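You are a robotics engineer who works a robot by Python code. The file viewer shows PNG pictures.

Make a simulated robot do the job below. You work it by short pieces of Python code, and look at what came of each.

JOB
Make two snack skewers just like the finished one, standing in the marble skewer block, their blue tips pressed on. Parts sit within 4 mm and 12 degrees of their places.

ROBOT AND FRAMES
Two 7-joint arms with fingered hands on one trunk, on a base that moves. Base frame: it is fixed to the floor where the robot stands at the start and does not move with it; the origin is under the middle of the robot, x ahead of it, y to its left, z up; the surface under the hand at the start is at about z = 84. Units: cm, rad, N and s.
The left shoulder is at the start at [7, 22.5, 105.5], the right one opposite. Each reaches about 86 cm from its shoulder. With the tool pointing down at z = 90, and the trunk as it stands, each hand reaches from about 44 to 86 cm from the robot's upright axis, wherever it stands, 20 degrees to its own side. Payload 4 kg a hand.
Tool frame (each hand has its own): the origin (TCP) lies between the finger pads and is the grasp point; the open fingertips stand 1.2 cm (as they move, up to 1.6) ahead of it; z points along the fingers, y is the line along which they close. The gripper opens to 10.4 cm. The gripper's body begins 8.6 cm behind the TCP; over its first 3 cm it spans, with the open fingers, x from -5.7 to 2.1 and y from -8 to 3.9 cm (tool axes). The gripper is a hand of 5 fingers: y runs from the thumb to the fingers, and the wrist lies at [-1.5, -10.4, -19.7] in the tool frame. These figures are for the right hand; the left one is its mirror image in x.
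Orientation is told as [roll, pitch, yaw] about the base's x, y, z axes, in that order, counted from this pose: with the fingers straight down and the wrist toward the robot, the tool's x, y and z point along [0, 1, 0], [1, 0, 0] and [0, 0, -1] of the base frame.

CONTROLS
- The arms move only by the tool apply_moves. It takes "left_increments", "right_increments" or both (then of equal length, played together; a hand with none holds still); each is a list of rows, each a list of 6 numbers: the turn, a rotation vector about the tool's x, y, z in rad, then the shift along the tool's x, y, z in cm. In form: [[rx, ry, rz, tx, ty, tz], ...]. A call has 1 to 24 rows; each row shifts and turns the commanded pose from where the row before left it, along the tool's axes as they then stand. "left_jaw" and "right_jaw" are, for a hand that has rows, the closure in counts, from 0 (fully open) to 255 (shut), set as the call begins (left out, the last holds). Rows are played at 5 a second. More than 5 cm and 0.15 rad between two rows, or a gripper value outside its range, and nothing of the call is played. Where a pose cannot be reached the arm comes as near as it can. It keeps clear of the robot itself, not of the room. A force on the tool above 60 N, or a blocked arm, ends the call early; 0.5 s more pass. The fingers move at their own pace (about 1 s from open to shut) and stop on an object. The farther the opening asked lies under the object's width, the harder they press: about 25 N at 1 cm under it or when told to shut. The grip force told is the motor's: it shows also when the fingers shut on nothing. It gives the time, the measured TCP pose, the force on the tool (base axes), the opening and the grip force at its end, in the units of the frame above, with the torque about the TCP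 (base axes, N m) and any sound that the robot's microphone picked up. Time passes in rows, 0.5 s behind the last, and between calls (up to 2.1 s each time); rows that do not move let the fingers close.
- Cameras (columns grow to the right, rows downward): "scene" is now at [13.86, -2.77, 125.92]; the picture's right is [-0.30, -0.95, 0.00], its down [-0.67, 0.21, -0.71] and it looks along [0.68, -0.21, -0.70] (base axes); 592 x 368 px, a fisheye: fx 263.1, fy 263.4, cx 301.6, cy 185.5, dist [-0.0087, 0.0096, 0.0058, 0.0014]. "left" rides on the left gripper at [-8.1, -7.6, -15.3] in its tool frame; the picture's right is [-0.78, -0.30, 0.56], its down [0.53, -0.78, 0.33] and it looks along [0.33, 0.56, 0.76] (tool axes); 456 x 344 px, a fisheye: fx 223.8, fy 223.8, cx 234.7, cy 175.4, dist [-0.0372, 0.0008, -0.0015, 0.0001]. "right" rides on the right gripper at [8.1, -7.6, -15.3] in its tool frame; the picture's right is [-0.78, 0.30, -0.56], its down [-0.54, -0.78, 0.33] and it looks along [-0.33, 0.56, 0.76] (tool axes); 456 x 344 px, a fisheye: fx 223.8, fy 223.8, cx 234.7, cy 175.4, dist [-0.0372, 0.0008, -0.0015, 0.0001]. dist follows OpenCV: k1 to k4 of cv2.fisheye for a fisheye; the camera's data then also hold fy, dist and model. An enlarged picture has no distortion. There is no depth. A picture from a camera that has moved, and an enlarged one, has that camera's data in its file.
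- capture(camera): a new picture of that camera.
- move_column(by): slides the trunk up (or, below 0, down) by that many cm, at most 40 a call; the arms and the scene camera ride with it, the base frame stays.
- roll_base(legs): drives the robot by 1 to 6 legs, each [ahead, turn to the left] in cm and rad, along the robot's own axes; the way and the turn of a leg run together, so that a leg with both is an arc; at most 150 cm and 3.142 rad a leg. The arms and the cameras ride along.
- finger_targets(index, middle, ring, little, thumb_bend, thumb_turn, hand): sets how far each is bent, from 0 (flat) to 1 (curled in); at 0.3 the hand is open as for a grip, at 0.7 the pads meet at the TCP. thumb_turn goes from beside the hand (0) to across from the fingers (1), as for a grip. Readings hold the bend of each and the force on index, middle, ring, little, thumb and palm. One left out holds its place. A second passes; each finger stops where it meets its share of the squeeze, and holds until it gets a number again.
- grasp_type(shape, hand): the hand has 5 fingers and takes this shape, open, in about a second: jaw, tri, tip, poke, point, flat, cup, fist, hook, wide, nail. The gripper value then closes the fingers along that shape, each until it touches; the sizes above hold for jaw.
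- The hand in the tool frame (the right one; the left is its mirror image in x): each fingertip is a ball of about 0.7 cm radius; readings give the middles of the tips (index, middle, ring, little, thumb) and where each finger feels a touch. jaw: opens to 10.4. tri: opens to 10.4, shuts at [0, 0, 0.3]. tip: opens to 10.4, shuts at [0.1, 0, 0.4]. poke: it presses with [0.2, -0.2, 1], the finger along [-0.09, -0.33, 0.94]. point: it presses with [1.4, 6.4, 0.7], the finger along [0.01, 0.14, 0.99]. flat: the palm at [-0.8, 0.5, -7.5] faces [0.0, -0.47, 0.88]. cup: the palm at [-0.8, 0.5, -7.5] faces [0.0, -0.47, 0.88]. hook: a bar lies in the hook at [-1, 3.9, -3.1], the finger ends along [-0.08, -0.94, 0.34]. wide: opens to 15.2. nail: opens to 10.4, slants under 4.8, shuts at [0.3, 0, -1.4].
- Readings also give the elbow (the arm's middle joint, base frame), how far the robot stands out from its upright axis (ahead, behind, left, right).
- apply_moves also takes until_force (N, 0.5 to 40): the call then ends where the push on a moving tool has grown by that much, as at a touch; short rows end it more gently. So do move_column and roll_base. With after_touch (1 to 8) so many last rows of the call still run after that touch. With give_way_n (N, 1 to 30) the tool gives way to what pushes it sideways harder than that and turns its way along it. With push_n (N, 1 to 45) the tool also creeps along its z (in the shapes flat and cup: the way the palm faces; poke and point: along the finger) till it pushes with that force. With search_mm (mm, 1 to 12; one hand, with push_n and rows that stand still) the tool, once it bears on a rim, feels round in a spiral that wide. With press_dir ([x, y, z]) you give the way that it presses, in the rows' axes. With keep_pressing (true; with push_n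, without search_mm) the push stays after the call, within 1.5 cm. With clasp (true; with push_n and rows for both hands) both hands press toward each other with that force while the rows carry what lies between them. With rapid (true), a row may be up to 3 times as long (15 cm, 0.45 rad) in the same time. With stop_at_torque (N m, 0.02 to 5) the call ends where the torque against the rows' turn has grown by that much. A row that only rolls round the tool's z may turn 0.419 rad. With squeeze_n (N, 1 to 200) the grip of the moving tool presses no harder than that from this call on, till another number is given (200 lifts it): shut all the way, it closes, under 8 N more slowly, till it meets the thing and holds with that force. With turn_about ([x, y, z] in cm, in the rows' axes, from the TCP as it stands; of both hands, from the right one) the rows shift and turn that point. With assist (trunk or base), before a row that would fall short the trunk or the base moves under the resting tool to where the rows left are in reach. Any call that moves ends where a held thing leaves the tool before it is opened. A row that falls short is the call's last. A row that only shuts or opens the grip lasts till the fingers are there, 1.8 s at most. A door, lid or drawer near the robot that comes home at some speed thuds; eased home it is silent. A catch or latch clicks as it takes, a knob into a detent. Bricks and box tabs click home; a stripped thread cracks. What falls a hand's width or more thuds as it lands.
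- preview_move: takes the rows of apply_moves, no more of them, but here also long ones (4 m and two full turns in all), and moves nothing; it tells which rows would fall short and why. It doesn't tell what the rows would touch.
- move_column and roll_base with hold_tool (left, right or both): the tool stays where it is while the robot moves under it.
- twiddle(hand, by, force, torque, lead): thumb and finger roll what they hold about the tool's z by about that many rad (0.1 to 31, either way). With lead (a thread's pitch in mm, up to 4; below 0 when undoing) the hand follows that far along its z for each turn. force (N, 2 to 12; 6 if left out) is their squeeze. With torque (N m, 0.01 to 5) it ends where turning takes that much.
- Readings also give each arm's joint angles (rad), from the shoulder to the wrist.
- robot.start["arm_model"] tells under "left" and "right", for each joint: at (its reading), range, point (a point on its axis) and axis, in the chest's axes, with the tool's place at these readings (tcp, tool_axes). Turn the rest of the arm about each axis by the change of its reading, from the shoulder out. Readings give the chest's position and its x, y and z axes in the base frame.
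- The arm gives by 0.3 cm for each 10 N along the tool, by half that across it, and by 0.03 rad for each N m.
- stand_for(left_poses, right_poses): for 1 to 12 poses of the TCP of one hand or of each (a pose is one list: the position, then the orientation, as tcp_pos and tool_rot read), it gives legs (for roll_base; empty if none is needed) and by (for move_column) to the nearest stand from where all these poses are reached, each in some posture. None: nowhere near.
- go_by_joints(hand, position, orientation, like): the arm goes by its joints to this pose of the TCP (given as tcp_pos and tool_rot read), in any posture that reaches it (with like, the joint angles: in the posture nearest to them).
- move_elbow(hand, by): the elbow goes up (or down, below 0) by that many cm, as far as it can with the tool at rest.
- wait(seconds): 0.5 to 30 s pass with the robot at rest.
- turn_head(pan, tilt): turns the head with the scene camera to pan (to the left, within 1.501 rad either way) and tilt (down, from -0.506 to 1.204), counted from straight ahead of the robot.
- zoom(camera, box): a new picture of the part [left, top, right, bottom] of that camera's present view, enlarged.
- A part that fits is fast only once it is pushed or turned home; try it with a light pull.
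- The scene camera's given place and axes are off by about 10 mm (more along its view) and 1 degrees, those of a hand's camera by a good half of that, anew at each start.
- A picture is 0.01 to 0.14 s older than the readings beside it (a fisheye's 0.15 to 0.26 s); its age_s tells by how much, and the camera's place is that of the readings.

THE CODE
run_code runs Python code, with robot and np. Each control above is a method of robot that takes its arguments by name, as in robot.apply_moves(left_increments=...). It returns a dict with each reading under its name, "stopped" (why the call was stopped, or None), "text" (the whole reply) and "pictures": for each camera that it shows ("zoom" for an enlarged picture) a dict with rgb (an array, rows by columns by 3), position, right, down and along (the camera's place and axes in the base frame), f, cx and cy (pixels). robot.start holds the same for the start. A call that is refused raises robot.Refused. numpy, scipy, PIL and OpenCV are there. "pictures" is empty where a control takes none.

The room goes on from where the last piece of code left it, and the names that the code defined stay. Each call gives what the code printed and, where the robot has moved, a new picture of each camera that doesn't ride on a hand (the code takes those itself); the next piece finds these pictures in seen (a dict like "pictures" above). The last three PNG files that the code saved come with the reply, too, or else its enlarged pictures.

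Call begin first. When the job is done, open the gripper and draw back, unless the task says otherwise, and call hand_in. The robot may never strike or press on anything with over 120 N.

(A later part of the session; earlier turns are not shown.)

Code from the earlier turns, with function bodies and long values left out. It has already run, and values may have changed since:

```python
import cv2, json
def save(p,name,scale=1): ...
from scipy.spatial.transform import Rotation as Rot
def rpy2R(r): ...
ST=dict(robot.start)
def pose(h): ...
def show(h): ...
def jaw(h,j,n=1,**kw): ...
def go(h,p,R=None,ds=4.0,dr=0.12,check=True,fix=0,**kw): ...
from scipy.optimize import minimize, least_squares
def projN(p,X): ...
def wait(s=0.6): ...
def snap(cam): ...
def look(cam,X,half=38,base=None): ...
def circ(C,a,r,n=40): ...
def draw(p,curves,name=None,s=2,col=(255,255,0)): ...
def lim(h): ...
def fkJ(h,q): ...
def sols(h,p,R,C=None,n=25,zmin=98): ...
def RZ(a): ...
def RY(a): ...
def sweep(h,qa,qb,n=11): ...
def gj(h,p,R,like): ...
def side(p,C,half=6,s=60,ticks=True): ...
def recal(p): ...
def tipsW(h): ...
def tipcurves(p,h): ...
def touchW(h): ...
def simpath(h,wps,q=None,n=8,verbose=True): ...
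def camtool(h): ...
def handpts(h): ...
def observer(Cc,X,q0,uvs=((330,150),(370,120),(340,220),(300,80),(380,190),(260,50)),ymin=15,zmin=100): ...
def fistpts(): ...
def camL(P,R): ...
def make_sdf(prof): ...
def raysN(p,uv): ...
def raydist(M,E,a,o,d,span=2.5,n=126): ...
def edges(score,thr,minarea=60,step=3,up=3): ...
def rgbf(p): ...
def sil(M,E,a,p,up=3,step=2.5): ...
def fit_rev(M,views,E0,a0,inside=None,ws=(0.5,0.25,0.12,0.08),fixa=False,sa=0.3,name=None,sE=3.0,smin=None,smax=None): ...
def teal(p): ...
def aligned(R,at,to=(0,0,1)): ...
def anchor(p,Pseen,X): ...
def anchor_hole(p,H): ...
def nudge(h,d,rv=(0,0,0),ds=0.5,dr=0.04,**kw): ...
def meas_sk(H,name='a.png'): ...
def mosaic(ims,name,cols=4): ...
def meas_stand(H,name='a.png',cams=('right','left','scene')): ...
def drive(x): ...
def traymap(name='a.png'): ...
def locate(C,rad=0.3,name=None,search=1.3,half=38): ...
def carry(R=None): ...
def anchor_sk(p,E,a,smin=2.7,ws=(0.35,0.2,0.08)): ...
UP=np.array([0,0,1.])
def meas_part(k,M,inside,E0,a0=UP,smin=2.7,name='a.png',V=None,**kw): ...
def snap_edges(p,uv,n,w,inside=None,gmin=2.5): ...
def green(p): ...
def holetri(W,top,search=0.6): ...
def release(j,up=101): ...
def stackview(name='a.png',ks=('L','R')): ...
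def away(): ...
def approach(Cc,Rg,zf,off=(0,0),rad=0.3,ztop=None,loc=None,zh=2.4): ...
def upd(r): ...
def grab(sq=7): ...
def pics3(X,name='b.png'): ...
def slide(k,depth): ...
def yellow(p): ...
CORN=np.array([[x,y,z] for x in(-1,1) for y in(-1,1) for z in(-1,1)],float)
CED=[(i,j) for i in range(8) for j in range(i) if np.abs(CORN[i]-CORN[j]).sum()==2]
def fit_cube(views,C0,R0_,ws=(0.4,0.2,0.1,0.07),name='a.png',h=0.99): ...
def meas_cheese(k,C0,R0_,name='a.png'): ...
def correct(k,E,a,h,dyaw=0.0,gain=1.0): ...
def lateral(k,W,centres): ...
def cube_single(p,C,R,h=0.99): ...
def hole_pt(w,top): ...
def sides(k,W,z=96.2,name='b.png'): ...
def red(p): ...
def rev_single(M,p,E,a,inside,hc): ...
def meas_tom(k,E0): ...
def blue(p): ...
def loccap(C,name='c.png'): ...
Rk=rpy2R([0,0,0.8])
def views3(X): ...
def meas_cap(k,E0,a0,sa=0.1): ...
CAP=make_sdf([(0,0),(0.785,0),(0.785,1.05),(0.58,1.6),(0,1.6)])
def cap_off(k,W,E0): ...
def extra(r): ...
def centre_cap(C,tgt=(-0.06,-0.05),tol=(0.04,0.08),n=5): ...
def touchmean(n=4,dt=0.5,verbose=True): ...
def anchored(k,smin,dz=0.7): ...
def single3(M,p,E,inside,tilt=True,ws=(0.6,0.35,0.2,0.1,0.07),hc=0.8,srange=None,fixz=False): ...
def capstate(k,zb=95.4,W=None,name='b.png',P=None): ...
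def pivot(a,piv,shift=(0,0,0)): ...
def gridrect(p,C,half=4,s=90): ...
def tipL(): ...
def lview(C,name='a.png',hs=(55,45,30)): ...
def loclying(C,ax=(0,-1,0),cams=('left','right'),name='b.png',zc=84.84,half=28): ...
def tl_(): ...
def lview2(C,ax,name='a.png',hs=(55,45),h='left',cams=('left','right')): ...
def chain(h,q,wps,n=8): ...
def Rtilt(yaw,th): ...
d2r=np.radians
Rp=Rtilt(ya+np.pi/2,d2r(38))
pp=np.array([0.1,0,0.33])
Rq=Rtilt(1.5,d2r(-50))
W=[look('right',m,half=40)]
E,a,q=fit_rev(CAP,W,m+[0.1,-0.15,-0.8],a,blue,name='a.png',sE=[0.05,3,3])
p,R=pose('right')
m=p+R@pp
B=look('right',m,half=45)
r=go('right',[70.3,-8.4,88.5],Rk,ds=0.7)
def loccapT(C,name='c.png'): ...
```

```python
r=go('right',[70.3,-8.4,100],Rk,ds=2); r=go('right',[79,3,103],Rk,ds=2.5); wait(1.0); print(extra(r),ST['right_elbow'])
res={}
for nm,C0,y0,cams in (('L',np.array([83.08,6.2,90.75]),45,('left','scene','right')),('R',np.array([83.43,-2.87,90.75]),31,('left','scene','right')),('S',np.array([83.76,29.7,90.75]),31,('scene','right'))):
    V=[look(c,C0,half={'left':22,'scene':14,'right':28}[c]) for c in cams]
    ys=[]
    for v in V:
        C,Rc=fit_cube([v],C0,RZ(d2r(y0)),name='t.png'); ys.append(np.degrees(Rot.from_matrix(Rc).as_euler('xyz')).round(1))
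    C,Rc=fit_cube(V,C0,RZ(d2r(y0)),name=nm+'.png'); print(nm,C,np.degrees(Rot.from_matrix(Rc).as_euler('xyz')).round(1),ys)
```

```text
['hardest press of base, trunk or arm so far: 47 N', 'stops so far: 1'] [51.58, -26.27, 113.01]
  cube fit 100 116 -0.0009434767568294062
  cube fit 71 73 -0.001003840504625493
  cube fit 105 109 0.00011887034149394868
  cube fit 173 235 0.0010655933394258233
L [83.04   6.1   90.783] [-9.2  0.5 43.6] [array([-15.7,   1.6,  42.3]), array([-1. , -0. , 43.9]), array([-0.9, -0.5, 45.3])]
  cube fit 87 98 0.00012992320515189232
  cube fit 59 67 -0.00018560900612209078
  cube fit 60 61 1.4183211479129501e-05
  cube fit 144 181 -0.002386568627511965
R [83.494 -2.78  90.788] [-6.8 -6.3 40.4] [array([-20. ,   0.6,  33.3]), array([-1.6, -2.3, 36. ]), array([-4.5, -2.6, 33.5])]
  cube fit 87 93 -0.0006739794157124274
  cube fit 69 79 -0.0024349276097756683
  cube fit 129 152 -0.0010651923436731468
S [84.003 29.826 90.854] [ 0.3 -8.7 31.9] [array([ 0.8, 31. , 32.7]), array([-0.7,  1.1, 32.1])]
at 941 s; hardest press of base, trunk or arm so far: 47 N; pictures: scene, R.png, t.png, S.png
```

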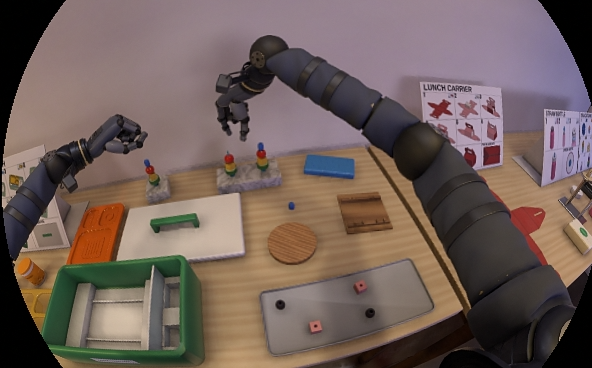

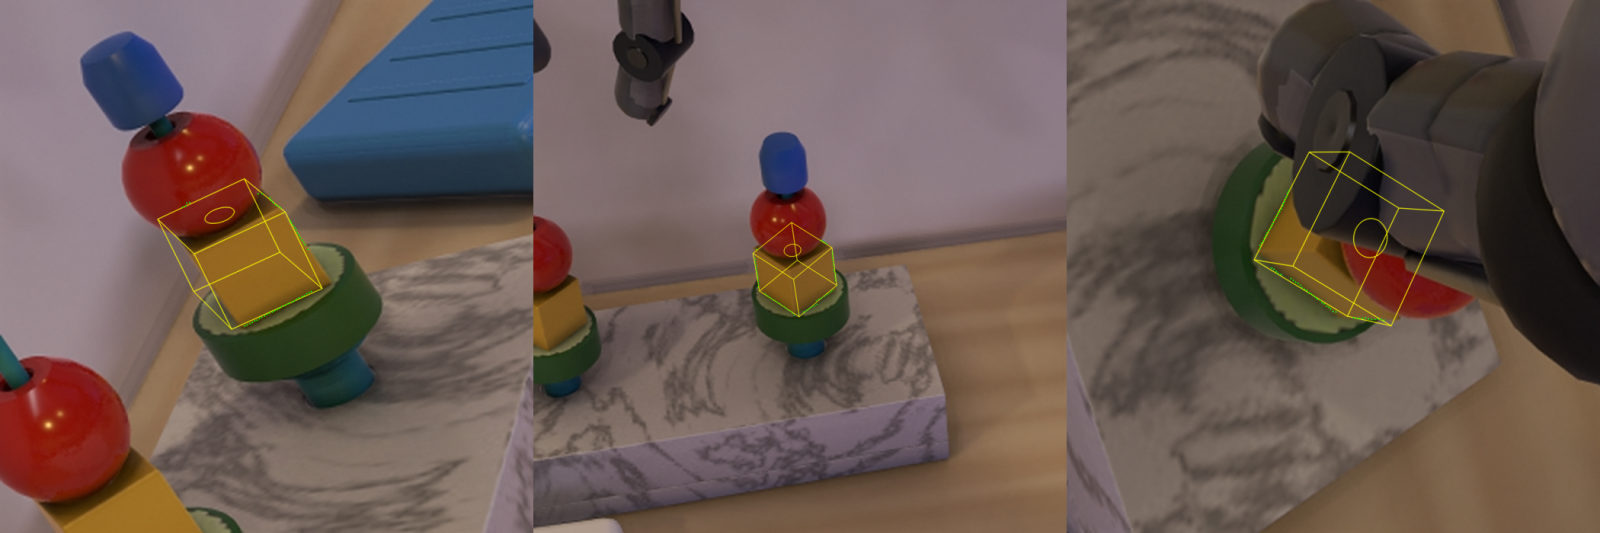

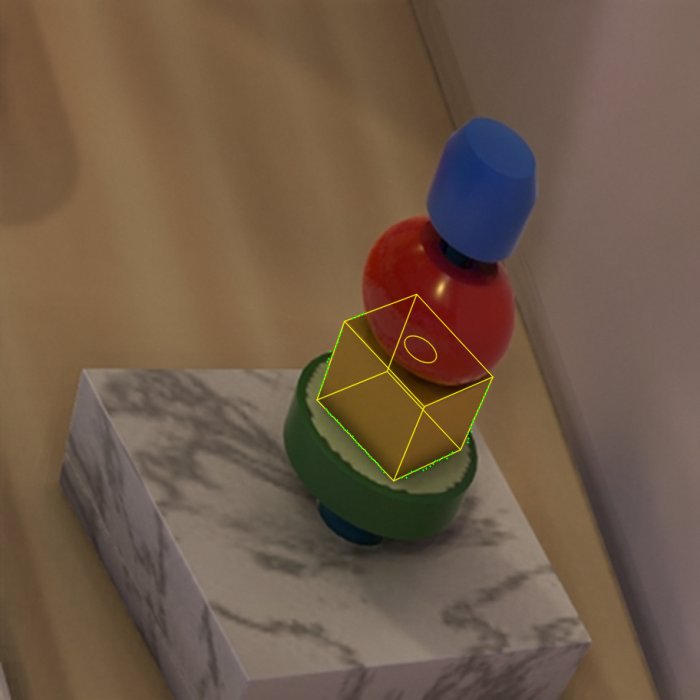

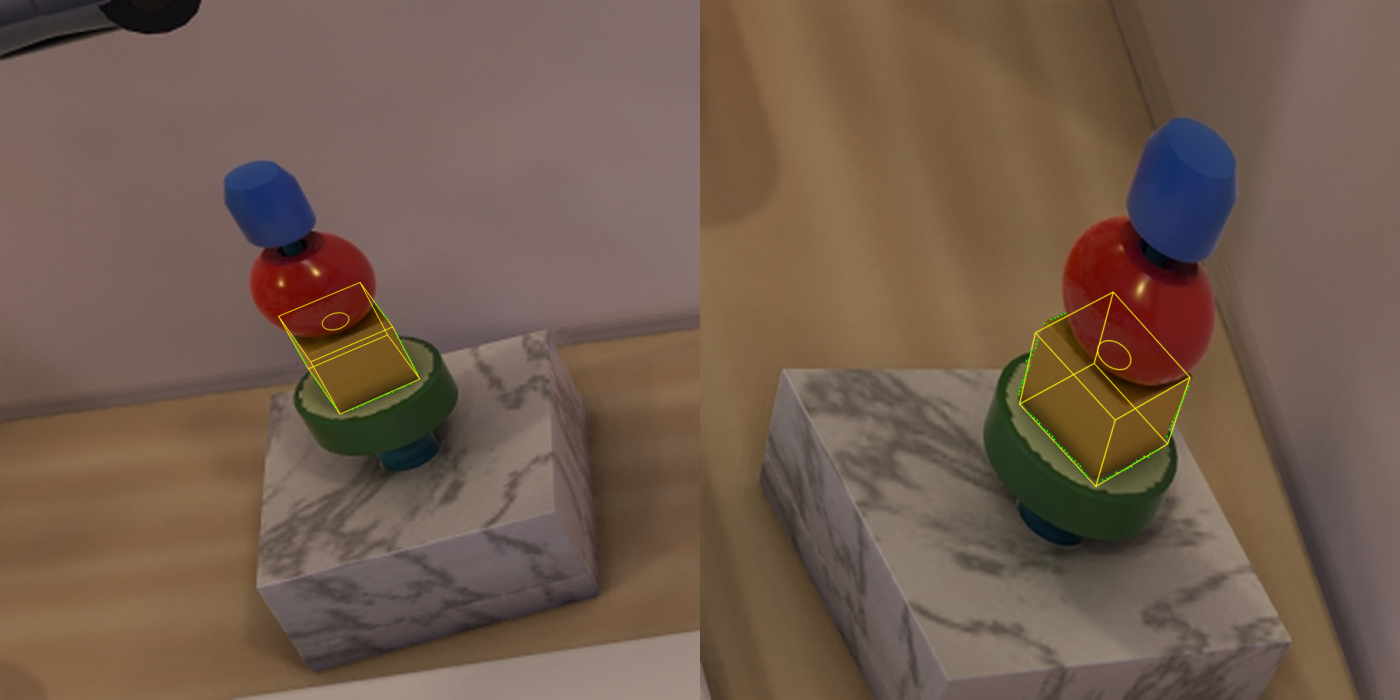

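```python
r=go('right',[72,-4,103],Rk,ds=2.5)
r=upd(robot.grasp_type(shape='poke',hand='right'))
Rn=rpy2R([0,-0.75,0.25]); tr=np.array([0.2,0.08,0.31])
CL=np.array([83.06,6.18,90.8])
q=simpath('right',[([72,0,98],Rn),(CL+[-1.8,-1.3,0.15]-Rn@tr,Rn)],n=3)
r=go('right',[72,0,98],Rn,ds=2,dr=0.1); print(extra(r),ST['right_elbow'],ST['right_fingertips'])
r=go('right',CL+[-4.5,-1.5,1.0]-Rn@tr,Rn,ds=0.8,until_force=3); wait(1.0); show('right'); print(extra(r),ST['right_elbow'])
def tr_(): p,R=pose('right'); return p+R@tr
def cview(name='a.png'):
    V=[look(c,CL+[-0.8,0,1],half=h) for c,h in (('right',70),('left',32),('scene',22))]
    mosaic([cv2.resize(draw(v,[circ(tr_(),tr_()-v['position'],0.65)]),(600,600),interpolation=cv2.INTER_AREA) for v in V],name,3); return V
V=cview()
```

```text
[ 1.384  0.554 -1.186  1.792  0.958 -1.139  0.587] 0.0 elb [ 47.385 -38.528 108.616] 0.72
[ 1.244  0.56  -1.227  1.965  0.438 -1.124  0.974] 0.0 elb [ 46.357 -38.669 104.608] 0.55
[ 1.059  0.482 -1.265  2.012 -0.114 -1.221  1.256] 0.0 elb [ 45.268 -36.358  99.033] 0.5
[ 1.048  0.42  -1.283  1.86  -0.158 -1.128  1.282] 0.0 elb [ 45.794 -34.445  98.328] 0.65
[ 1.042  0.35  -1.296  1.696 -0.201 -1.033  1.313] 0.0 elb [ 46.333 -32.244  97.749] 0.75
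[ 1.039  0.27  -1.305  1.515 -0.246 -0.933  1.352] 0.0 elb [ 46.85  -29.695  97.317] 0.67
['hardest press of base, trunk or arm so far: 47 N', 'stops so far: 1'] [44.67, -36.03, 97.76] [[0.15, 0.17, 0.3], [-0.85, -0.41, -4.67], [-2.56, -0.72, -5.49], [-3.72, -0.92, -6.14], [0.66, -0.35, -4.11]]
right t 952.4 pos [78.35, 4.45, 91.9] rot [0.0, -0.747, 0.25] F [-0.7, 1.1, -0.2] open 0.02 grip 0.0 ff [0.1, 0.0, 0.0, 0.0, 0.0, 0.1] stop None
['hardest press of base, trunk or arm so far: 47 N', 'stops so far: 1'] [45.61, -30.38, 95.69]
at 952 s; hardest press of base, trunk or arm so far: 47 N; pictures: scene, a.png
```

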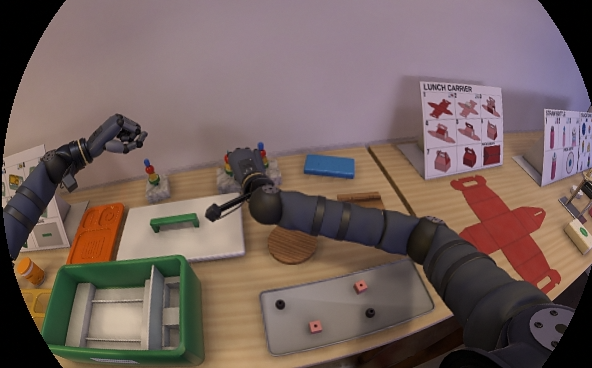

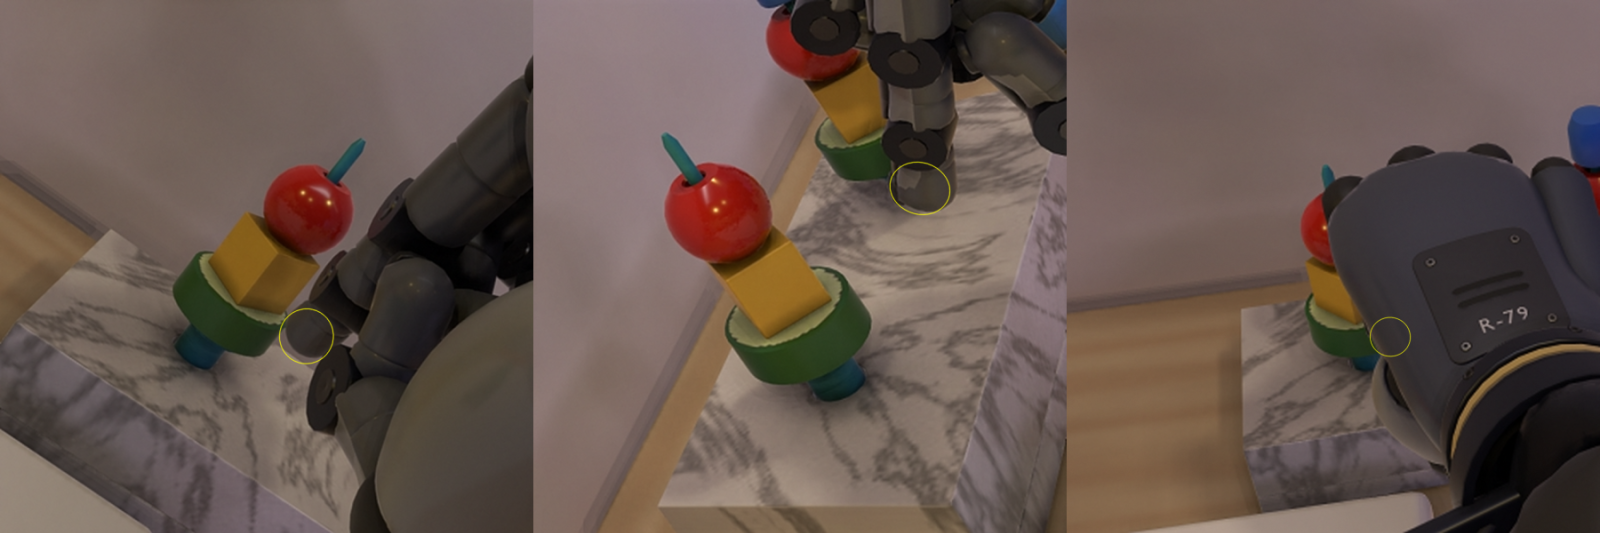

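```python
r=upd(robot.move_elbow(hand='right',by=5)); print(ST['right_elbow'])
def cyaw(y0,name='b.png'):
    out=[];ims=[]
    for c,h in (('left',20),('right',36)):
        v=look(c,CL,half=h); best=None
        # upright cube: fit x,y,z and yaw only
        x=np.array([0,0,0,d2r(y0)])
        for w in (0.3,0.15,0.08):
            Xc=lambda x:CORN*0.99@RZ(x[3]).T+CL+x[:3]
            uv=projN(v,Xc(x)); hull=cv2.convexHull(uv.astype(np.float32),returnPoints=False)[:,0]; sc=v['f']/((CL-v['position'])@v['along']); data=[]
            for i,j in zip(hull,np.roll(hull,-1)):
                L=np.linalg.norm(uv[j]-uv[i]); t=np.linspace(0.12,0.88,max(2,int(L/3))); pts=uv[i]+t[:,None]*(uv[j]-uv[i]); n=np.array([uv[j,1]-uv[i,1],uv[i,0]-uv[j,0]])/L
                e=snap_edges(v,pts,np.tile(n,(len(t),1)),max(2.5,w*sc),yellow)
                if len(e): data.append((i,j,e))
            def rs(x):
                X=Xc(x); o=[]
                for i,j,e in data:
                    a,b=projN(v,X[[i,j]]); n=np.array([b[1]-a[1],a[0]-b[0]]); o.append((e-a)@n/np.linalg.norm(n)/sc)
                return np.concatenate(o+[x[:3]*0.2])
            x=least_squares(rs,x,loss='cauchy',f_scale=max(0.015,w/5)).x
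        X=Xc(x); out.append(round(float(np.degrees(x[3])),1)); print(c,'yaw',out[-1],'d',x[:3],(np.abs(rs(x))<0.03).sum(),len(rs(x)))
        ims.append(cv2.resize(draw(v,[X[[i,j]] for i,j in CED]+[circ(tr_(),tr_()-v['position'],0.65)]),(700,700),interpolation=cv2.INTER_AREA))
    mosaic(ims,name,2); return out
t=tr_(); r=nudge('right',CL+[-1.85,-1.15,0.2]-t,ds=0.2,until_force=1.6); wait(1.0); print(tr_()-CL,ST['right_touch'],ST['right_mean force'])
cyaw(44)
```

```text
[48.15, -31.55, 100.86]
[-1.909 -1.259  0.277] None [-0.23, 0.37, -0.01]
left yaw 41.5 d [-0.138 -0.021 -0.074] 103 115
right yaw 46.2 d [ 0.575  0.035 -0.195] 118 144
at 957 s; hardest press of base, trunk or arm so far: 47 N; pictures: scene, b.png
```

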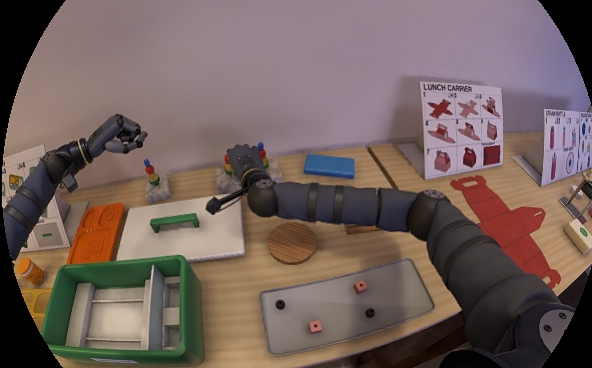

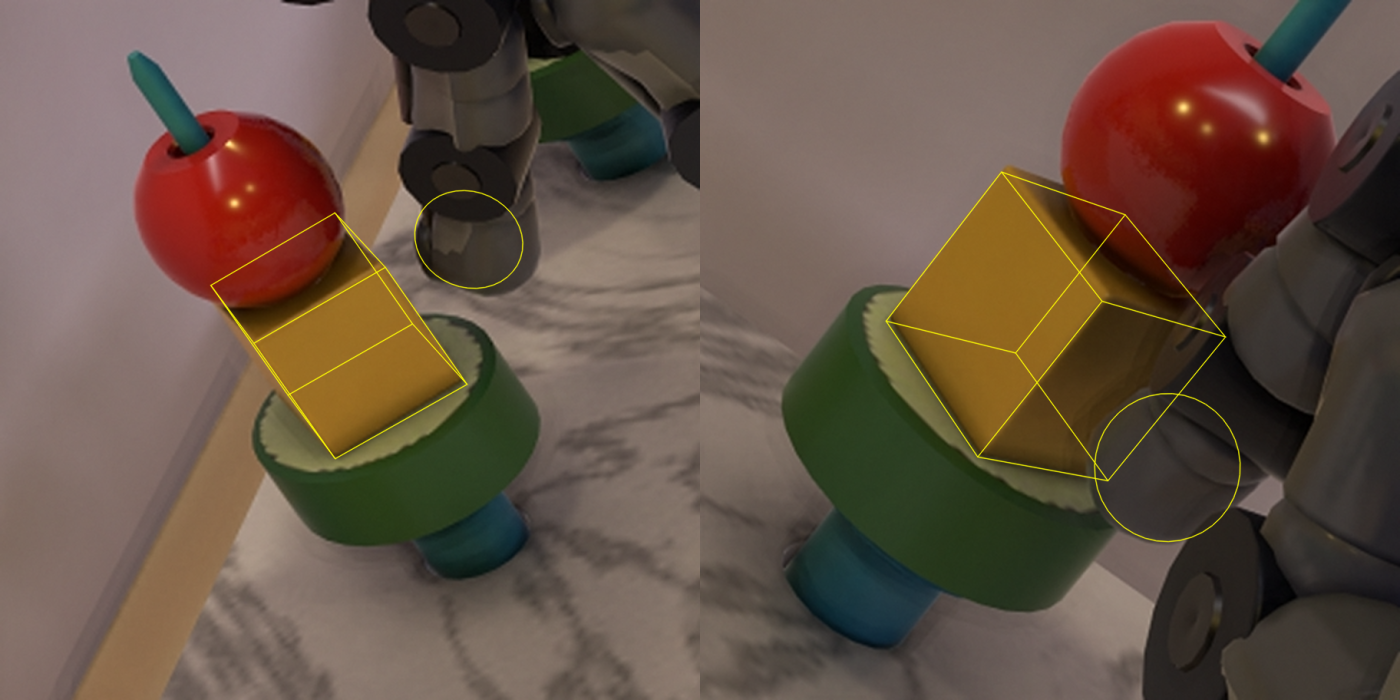

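```python
r=nudge('right',[0.2,0.55,0],ds=0.1,until_force=1.6); wait(1.0); print(tr_()-CL,ST['right_touch']); yl=cyaw(43)[0]
for i in range(7):
    if yl<33.0: break
    r=nudge('right',[0,0.12,0],ds=0.06,until_force=1.6); wait(1.0); print(tr_()-CL,ST['right_touch'],ST['right_finger forces']); yl=cyaw(yl-1)[0]
    if r['stopped']: break
```

```text
[-1.619 -0.699  0.187] None
left yaw 42.5 d [ 0.022 -0.01  -0.17 ] 112 114
right yaw 45.7 d [ 0.78   0.104 -0.159] 107 127
[-1.528 -0.56   0.206] None [0.0, 0.0, 0.0, 0.0, 0.0, 0.0]
left yaw 45.3 d [ 0.184  0.011 -0.183] 75 84
right yaw 46.1 d [ 0.701  0.181 -0.307] 111 128
[-1.589 -0.419  0.217] None [0.0, 0.1, 0.1, 0.0, 0.1, 0.1]
left yaw 46.5 d [-0.969  1.6    0.951] 73 89
right yaw 46.3 d [ 0.764  0.172 -0.245] 107 121
[-1.629 -0.309  0.287] None [0.0, 0.1, 0.0, 0.1, 0.0, 0.0]
left yaw 44.3 d [-1.705  2.362  1.48 ] 90 101
right yaw 45.9 d [-0.004  0.158 -0.005] 47 56
[-1.509 -0.219  0.217] None [0.1, 0.0, 0.1, 0.0, 0.0, 0.1]
left yaw 44.4 d [-1.703  2.523  1.568] 86 98
right yaw 42.9 d [ 1.237  0.31  -0.321] 87 112
[-1.578 -0.13   0.357] None [0.1, 0.0, 0.0, 0.0, 0.0, 0.1]
left yaw 37.3 d [-1.648  2.432  1.572] 68 93
right yaw 33.6 d [ 1.352  0.165 -0.35 ] 89 115
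[-1.638  0.     0.287] None [0.1, 0.1, 0.0, 0.0, 0.0, 0.0]
left yaw 34.5 d [-1.055  1.537  0.988] 44 56
right yaw 35.2 d [ 0.525  0.364 -0.09 ] 75 92
[-1.438  0.19   0.207] None [0.0, 0.0, 0.0, 0.0, 0.1, 0.0]
left yaw 35.6 d [-1.16   1.86   1.134] 42 61
right yaw 52.1 d [ 0.735  0.365 -0.172] 55 90
at 972 s; hardest press of base, trunk or arm so far: 47 N; pictures: scene, b.png
```

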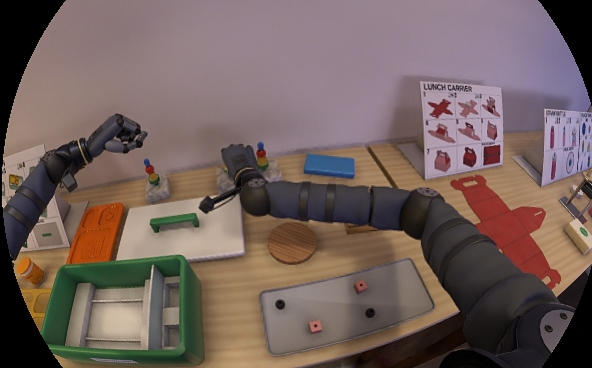

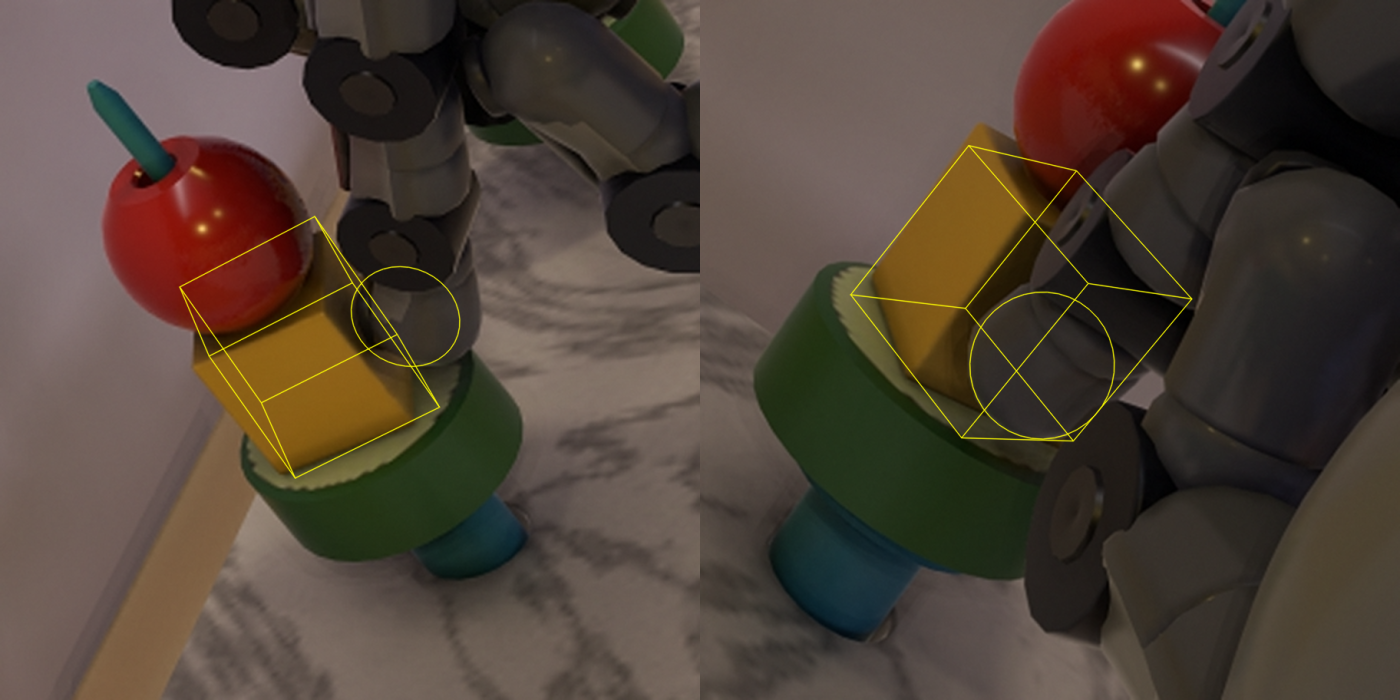

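```python
r=nudge('right',[-0.8,-0.5,0],ds=0.15); r=nudge('right',[-3,-1.5,1],ds=0.6); r=nudge('right',[-2,-5,3],ds=1.2); wait(1.0)
def cyaw2(C0,cams,name='b.png',y0s=(10,18,26,34,42,50)):
    out=[];ims=[]
    for c,h in cams:
        v=look(c,C0,half=h); best=None
        for y0 in y0s:
            x=np.array([0,0,0,d2r(y0)]); Xc=lambda x:CORN*0.99@RZ(x[3]).T+C0+x[:3]
            for w in (0.6,0.3,0.15,0.08):
                uv=projN(v,Xc(x)); hull=cv2.convexHull(uv.astype(np.float32),returnPoints=False)[:,0]; sc=v['f']/((C0-v['position'])@v['along']); data=[]
                for i,j in zip(hull,np.roll(hull,-1)):
                    L=np.linalg.norm(uv[j]-uv[i]); t=np.linspace(0.12,0.88,max(2,int(L/3))); pts=uv[i]+t[:,None]*(uv[j]-uv[i]); n=np.array([uv[j,1]-uv[i,1],uv[i,0]-uv[j,0]])/L
                    e=snap_edges(v,pts,np.tile(n,(len(t),1)),max(2.5,w*sc),yellow)
                    if len(e): data.append((i,j,e))
                los=(C0-v['position'])/np.linalg.norm(C0-v['position'])
                def rs(x):
                    X=Xc(x); o=[]
                    for i,j,e in data:
                        a,b=projN(v,X[[i,j]]); n=np.array([b[1]-a[1],a[0]-b[0]]); o.append((e-a)@n/np.linalg.norm(n)/sc)
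                    return np.concatenate(o+[x[:3]*0.03])
                x=least_squares(lambda x:np.r_[rs(x),np.full(30,0.05*(x[:3]@los))],x,loss='cauchy',f_scale=max(0.015,w/5)).x
            s=(np.abs(rs(x))<0.025).sum()
            if best is None or s>best[0]: best=(s,x.copy(),len(rs(x)))
        s,x,n=best; X=Xc(x); out.append(round(float(np.degrees(x[3])),1)); print(c,'yaw',out[-1],'d',x[:3],s,n)
        ims.append(cv2.resize(draw(v,[X[[i,j]] for i,j in CED]),(600,600),interpolation=cv2.INTER_AREA))
    mosaic(ims,name,len(ims)); return out
cyaw2(CL,(('left',20),('right',28),('scene',13)))
stackview('a.png')
```

```text
left yaw 20.6 d [-0.077  0.073 -0.095] 113 117
right yaw 20.5 d [0.153 0.01  0.06 ] 140 146
scene yaw 20.3 d [0.048 0.001 0.045] 67 71
at 978 s; hardest press of base, trunk or arm so far: 47 N; pictures: scene, b.png, a.png
```

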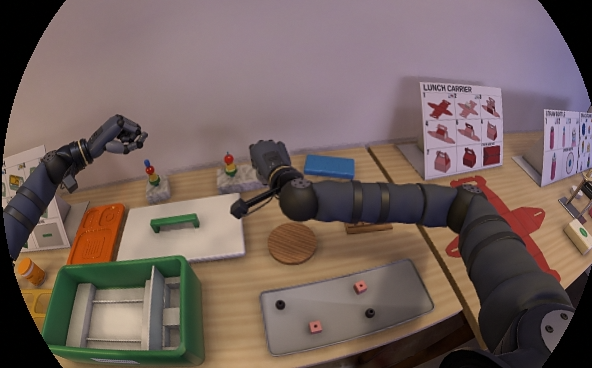

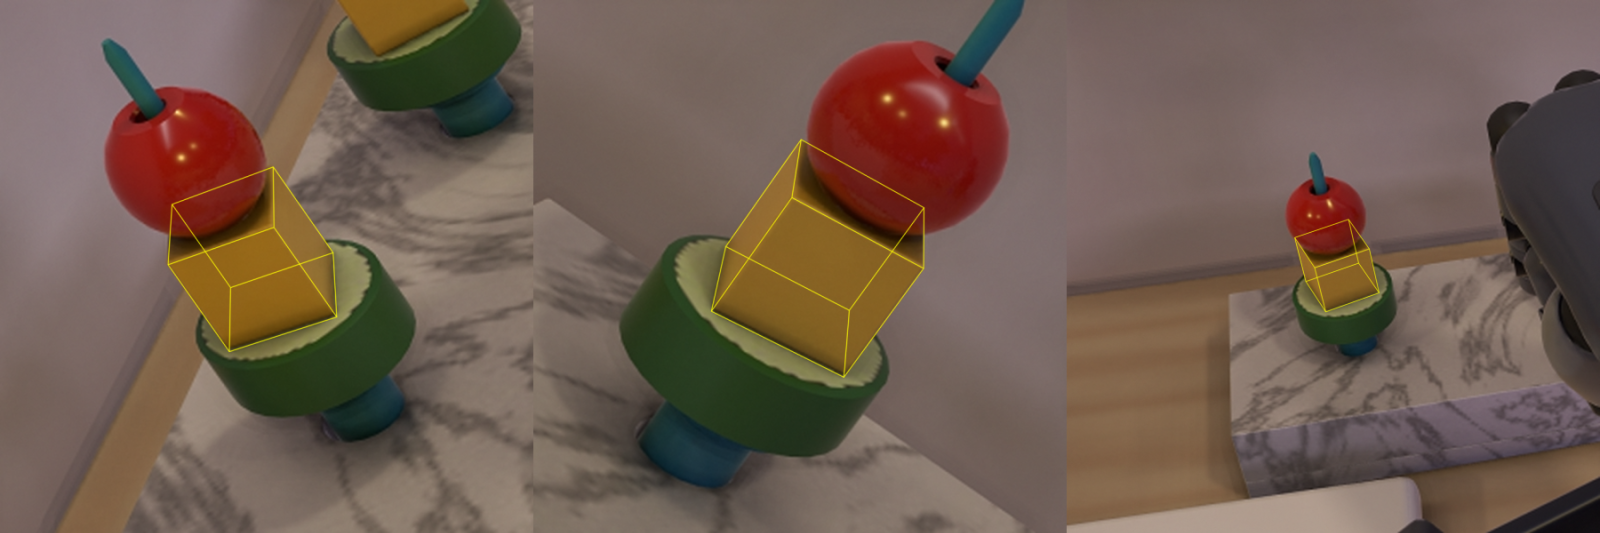

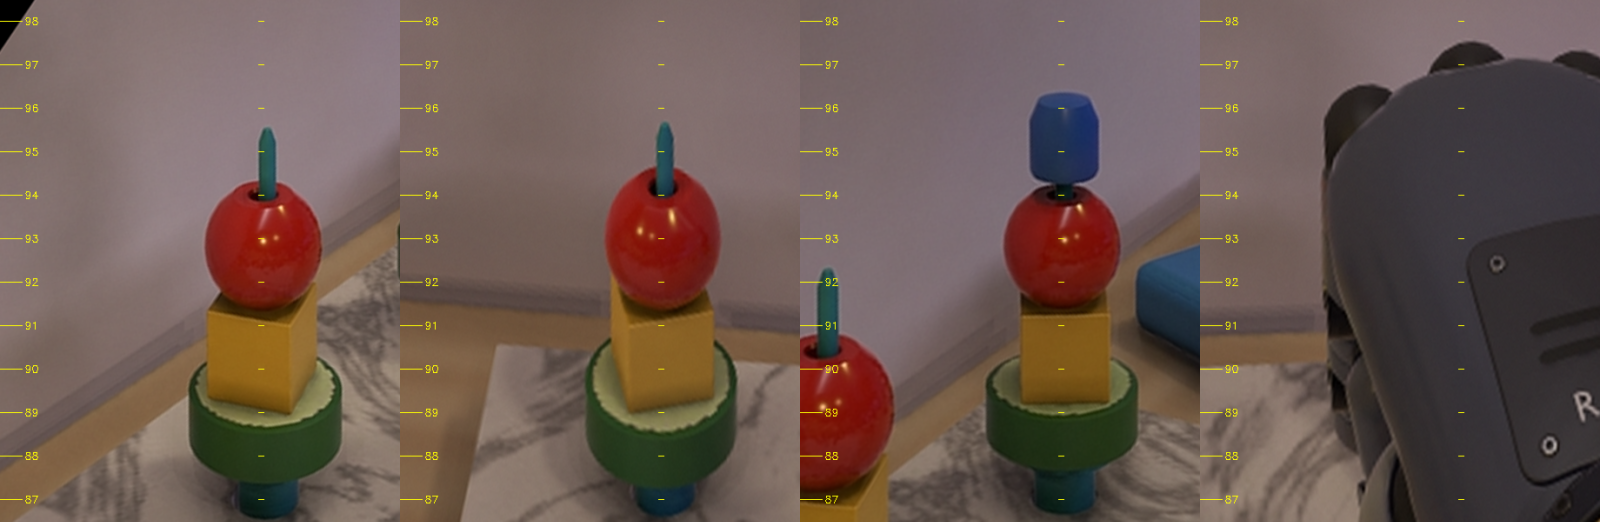

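```python
Rn2=rpy2R([0,-0.9,0.3])
n32=np.array([-0.848,-0.53,0]); t32=np.array([0.53,-0.848,0])
b0=1.35*n32+0.68*t32+[0,0,0.2]
r=go('right',CL+b0+n32*3+[0,0,0.7]-Rn2@tr,Rn2,ds=0.8,dr=0.05,until_force=3); print(extra(r),ST['right_elbow'])
r=nudge('right',CL+b0+n32*0.55-tr_(),ds=0.2,until_force=1.6); wait(1.0); d=tr_()-CL; print(d,'n',d@n32,'t',d@t32)
y=cyaw2(CL,(('left',20),('right',34)),y0s=(20,28))
for i in range(4):
    if y[0]>23.5: break
    r=nudge('right',-n32*0.09,ds=0.05,until_force=1.6); wait(1.0); d=tr_()-CL; print(d,'n',d@n32,'t',d@t32); y=cyaw2(CL,(('left',20),('right',34)),y0s=(20,28))
```

```text
['hardest press of base, trunk or arm so far: 47 N', 'stops so far: 1'] [46.47, -33.27, 98.85]
[-1.321 -1.801  0.21 ] n 2.075053857082813 t 0.8268027870948244
left yaw 20.9 d [-0.047  0.045 -0.112] 99 103
right yaw 19.0 d [0.049 0.133 0.193] 168 193
[-1.111 -1.831  0.2  ] n 1.9127531865230942 t 0.9638761136008046
left yaw 20.8 d [-0.051  0.047 -0.106] 105 107
right yaw 19.5 d [ 0.055 -0.037  0.169] 165 193
[-1.132 -1.681  0.17 ] n 1.8507068038210794 t 0.8253450889761778
left yaw 20.9 d [-0.056  0.05  -0.107] 98 107
right yaw 19.5 d [0.041 0.101 0.125] 143 185
[-0.951 -1.631  0.26 ] n 1.6709989906660156 t 0.8794155282811082
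left yaw 20.8 d [-0.04   0.043 -0.114] 103 109
right yaw 19.8 d [0.025 0.1   0.011] 145 189
[-0.941 -1.621  0.23 ] n 1.657218990666011 t 0.8762355282811104
left yaw 21.0 d [-0.046  0.076 -0.101] 107 109
right yaw 19.7 d [0.004 0.121 0.02 ] 145 187
at 992 s; hardest press of base, trunk or arm so far: 47 N; pictures: scene, b.png
```

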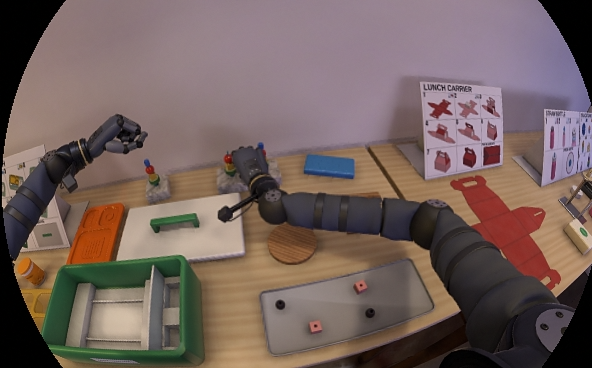

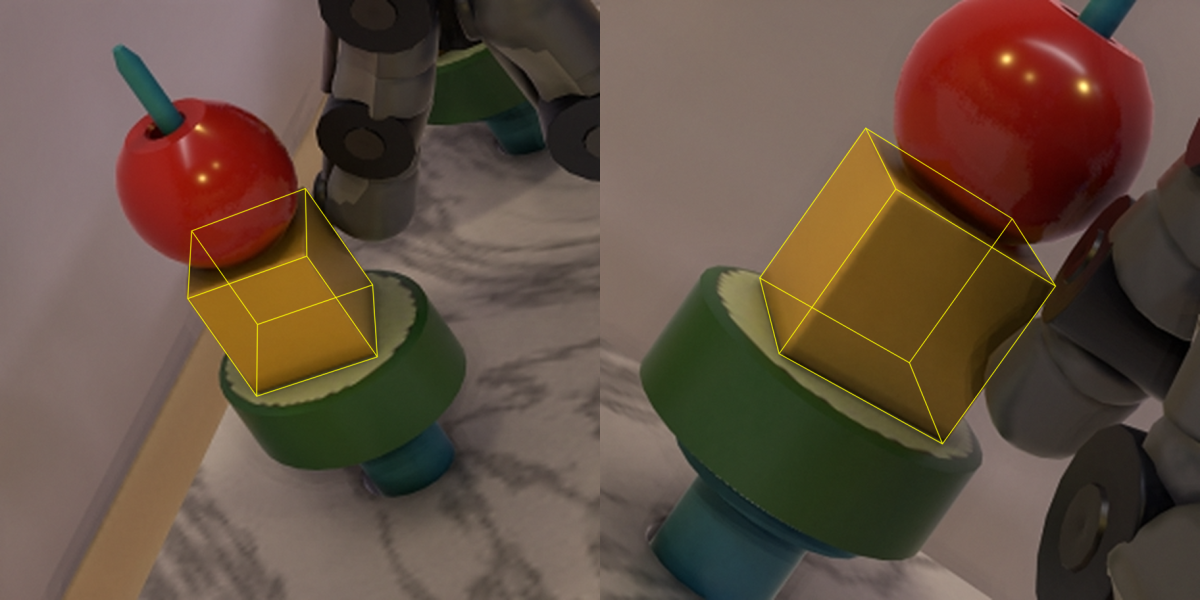

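```python
r=nudge('right',-t32*0.3+n32*0.1,ds=0.1,until_force=1.6); wait(1.0); d=tr_()-CL; print(d,'n',d@n32,'t',d@t32); y=cyaw2(CL,(('left',20),('right',34)),y0s=(20,28))
for i in range(5):
    if y[0]>24: break
    r=nudge('right',-n32*0.08,ds=0.05,until_force=1.6); wait(1.0); d=tr_()-CL; print(d,'n',d@n32,'t',d@t32); y=cyaw2(CL,(('left',20),('right',34)),y0s=(20,28,35))
```

```text
[-1.181 -1.461  0.31 ] n 1.7759389906660188 t 0.6133555282811055
left yaw 20.5 d [-0.005  0.192 -0.165] 93 107
right yaw 18.9 d [0.091 0.284 0.155] 121 188
[-1.101 -1.491  0.23 ] n 1.7239989906660202 t 0.6811955282811047
left yaw 20.0 d [-0.002  0.205 -0.181] 96 110
right yaw 18.5 d [0.16  0.316 0.126] 115 188
[-1.101 -1.481  0.23 ] n 1.7186989906660204 t 0.6727155282811049
left yaw 19.9 d [-0.009  0.213 -0.175] 98 109
right yaw 18.4 d [0.143 0.317 0.137] 117 188
[-0.901 -1.491  0.15 ] n 1.5543989906660178 t 0.7871955282811063
left yaw 19.0 d [ 0.115  0.323 -0.161] 91 114
right yaw 17.1 d [0.241 0.411 0.111] 98 181
[-0.911 -1.491  0.14 ] n 1.56287899066601 t 0.7818955282811111
left yaw 19.4 d [ 0.108  0.326 -0.154] 89 113
right yaw 17.3 d [0.269 0.396 0.096] 100 179
[-0.971 -1.231  0.26 ] n 1.4759589906660122 t 0.52961552828111
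left yaw 15.2 d [ 0.225  0.394 -0.108] 80 118
right yaw 6.7 d [ 2.999  0.156 -0.641] 85 138
at 1003 s; hardest press of base, trunk or arm so far: 47 N; pictures: scene, b.png
```

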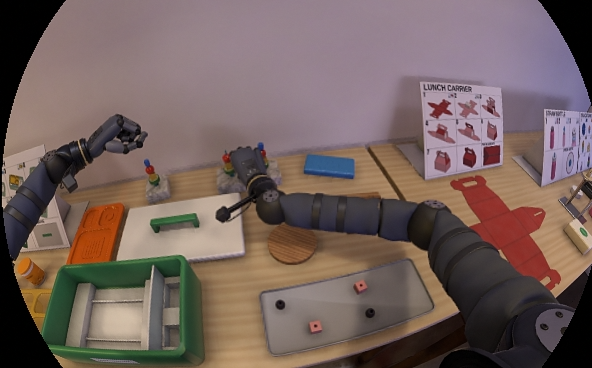

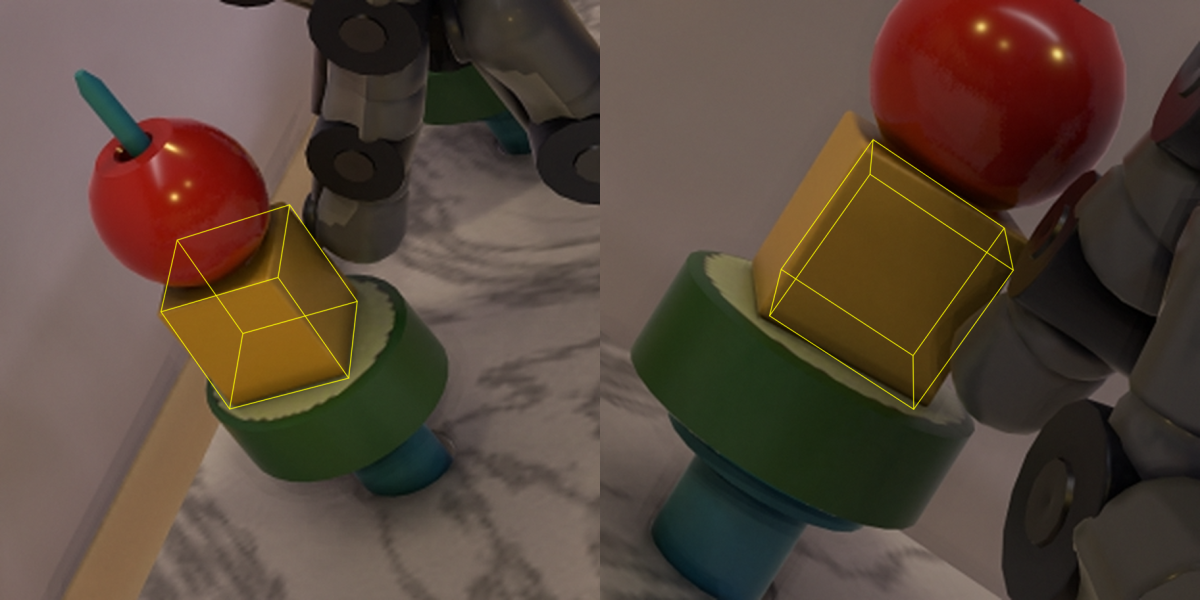

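```python
r=nudge('right',[-0.6,-0.7,0],ds=0.1); wait(1.0); y=cyaw2(CL,(('left',20),('right',34)),y0s=(12,20,28))
ca=d2r(y[0]+225); u_=np.array([np.cos(ca),np.sin(ca),0]); v_=np.array([-np.sin(ca),np.cos(ca),0])
r=nudge('right',CL+2.1*u_-1.2*v_+[0,0,0.2]-tr_(),ds=0.15,until_force=1.6)
r=nudge('right',CL+1.62*u_-1.0*v_+[0,0,0.2]-tr_(),ds=0.1,until_force=1.6); wait(1.0)
def rep():
    d=tr_()-CL; print('radial %.2f lag %.2f'%(d@u_,-d@v_)); return cyaw2(CL,(('left',20),('right',34)),y0s=(15,22,29,36))
y=rep()
for i in range(3):
    if y[0]>24: break
    r=nudge('right',v_*0.13,ds=0.05,until_force=1.6); wait(1.0); y=rep()
```

```text
left yaw 12.9 d [-0.072  0.081 -0.105] 112 119
right yaw 12.0 d [ 0.145  0.067 -0.064] 118 146
radial 1.63 lag 0.96
left yaw 13.8 d [-0.032  0.053 -0.124] 94 102
right yaw 12.9 d [ 2.62  -0.023 -0.597] 110 118
radial 1.61 lag 0.95
left yaw 17.4 d [ 0.008  0.063 -0.134] 78 100
right yaw 13.1 d [ 2.6    0.159 -0.617] 114 120
radial 1.66 lag 0.85
left yaw 13.9 d [ 0.021  0.106 -0.11 ] 93 110
right yaw 13.0 d [ 2.635  0.136 -0.651] 109 116
radial 1.63 lag 0.57
left yaw 14.3 d [ 0.073  0.128 -0.056] 94 111
right yaw 12.6 d [ 2.714  0.16  -0.484] 121 134
at 1016 s; hardest press of base, trunk or arm so far: 47 N; pictures: scene, b.png
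```

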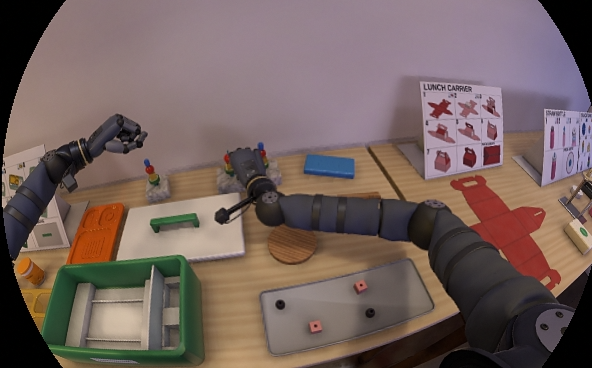

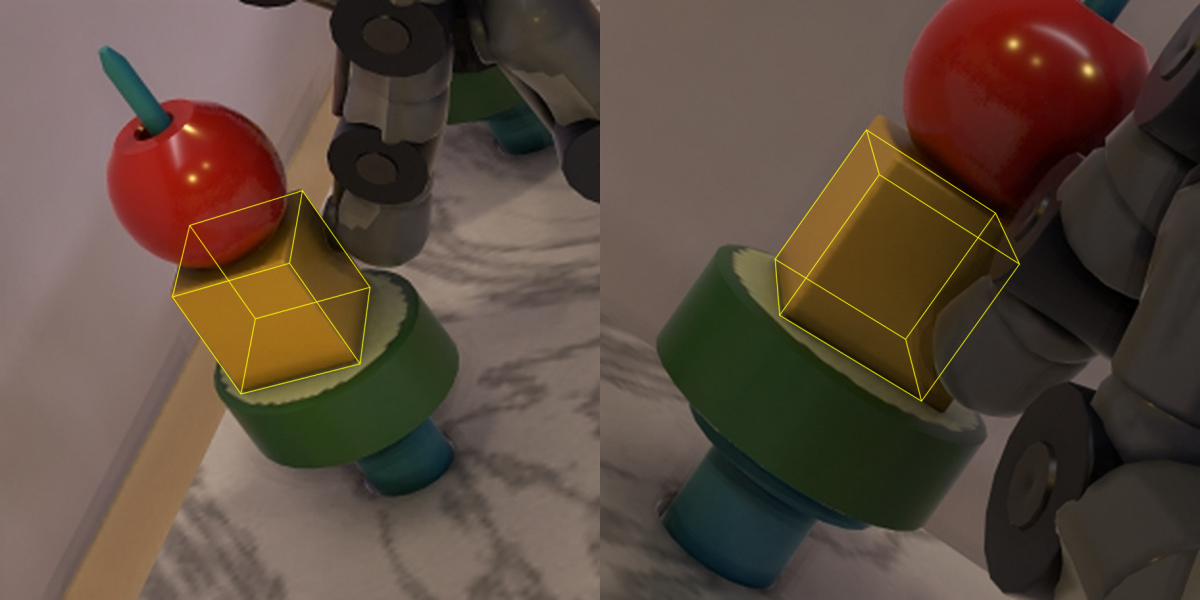

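```python
for i in range(3):
    r=nudge('right',v_*0.16+u_*0.025,ds=0.05,until_force=1.6); wait(1.0); y=rep()
    if y[0]>29: break
```

```text
radial 1.58 lag 0.50
left yaw 14.6 d [ 0.162  0.224 -0.054] 85 116
right yaw 12.7 d [ 2.882  0.155 -0.541] 113 125
radial 1.61 lag 0.35
left yaw 18.3 d [ 0.203  0.242 -0.027] 84 110
right yaw 10.9 d [ 2.804  0.16  -0.501] 117 154
radial 1.73 lag 0.13
left yaw 22.0 d [ 0.205  0.264 -0.041] 70 104
right yaw 7.6 d [0.249 0.302 0.229] 99 174
at 1022 s; hardest press of base, trunk or arm so far: 47 N; pictures: scene, b.png
```

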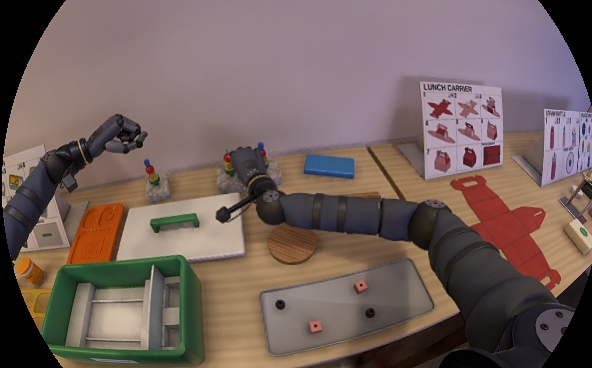

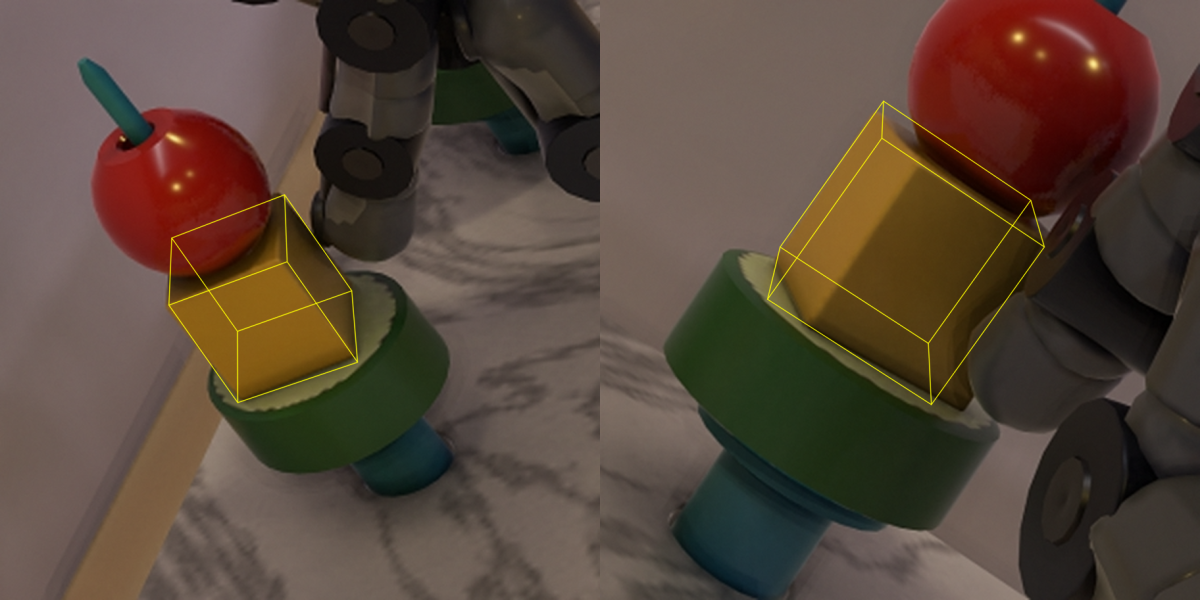

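```python
for i in range(2):
    r=nudge('right',v_*0.14+u_*0.01,ds=0.05,until_force=1.6); wait(1.0); y=rep()
    if y[0]>29.5: break
yy=d2r(y[0]+180); nn=np.array([np.cos(yy),np.sin(yy),0])
r=nudge('right',nn*0.9+u_*0.2,ds=0.1); r=nudge('right',nn*2.0+[0,-1.0,0.3],ds=0.5); wait(1.0)
y=cyaw2(CL,(('left',20),('right',30)),y0s=(15,22,29,36))
```

```text
radial 1.72 lag 0.10
left yaw 27.2 d [ 0.282  0.34  -0.129] 67 101
right yaw 20.8 d [0.168 0.409 0.149] 102 181
radial 1.71 lag 0.03
left yaw 29.2 d [ 0.327  0.394 -0.135] 61 96
right yaw 22.2 d [0.214 0.414 0.276] 95 194
left yaw 25.7 d [-0.071  0.056 -0.116] 81 84
right yaw 24.5 d [0.033 0.088 0.073] 172 194
at 1031 s; hardest press of base, trunk or arm so far: 47 N; pictures: scene, b.png
```

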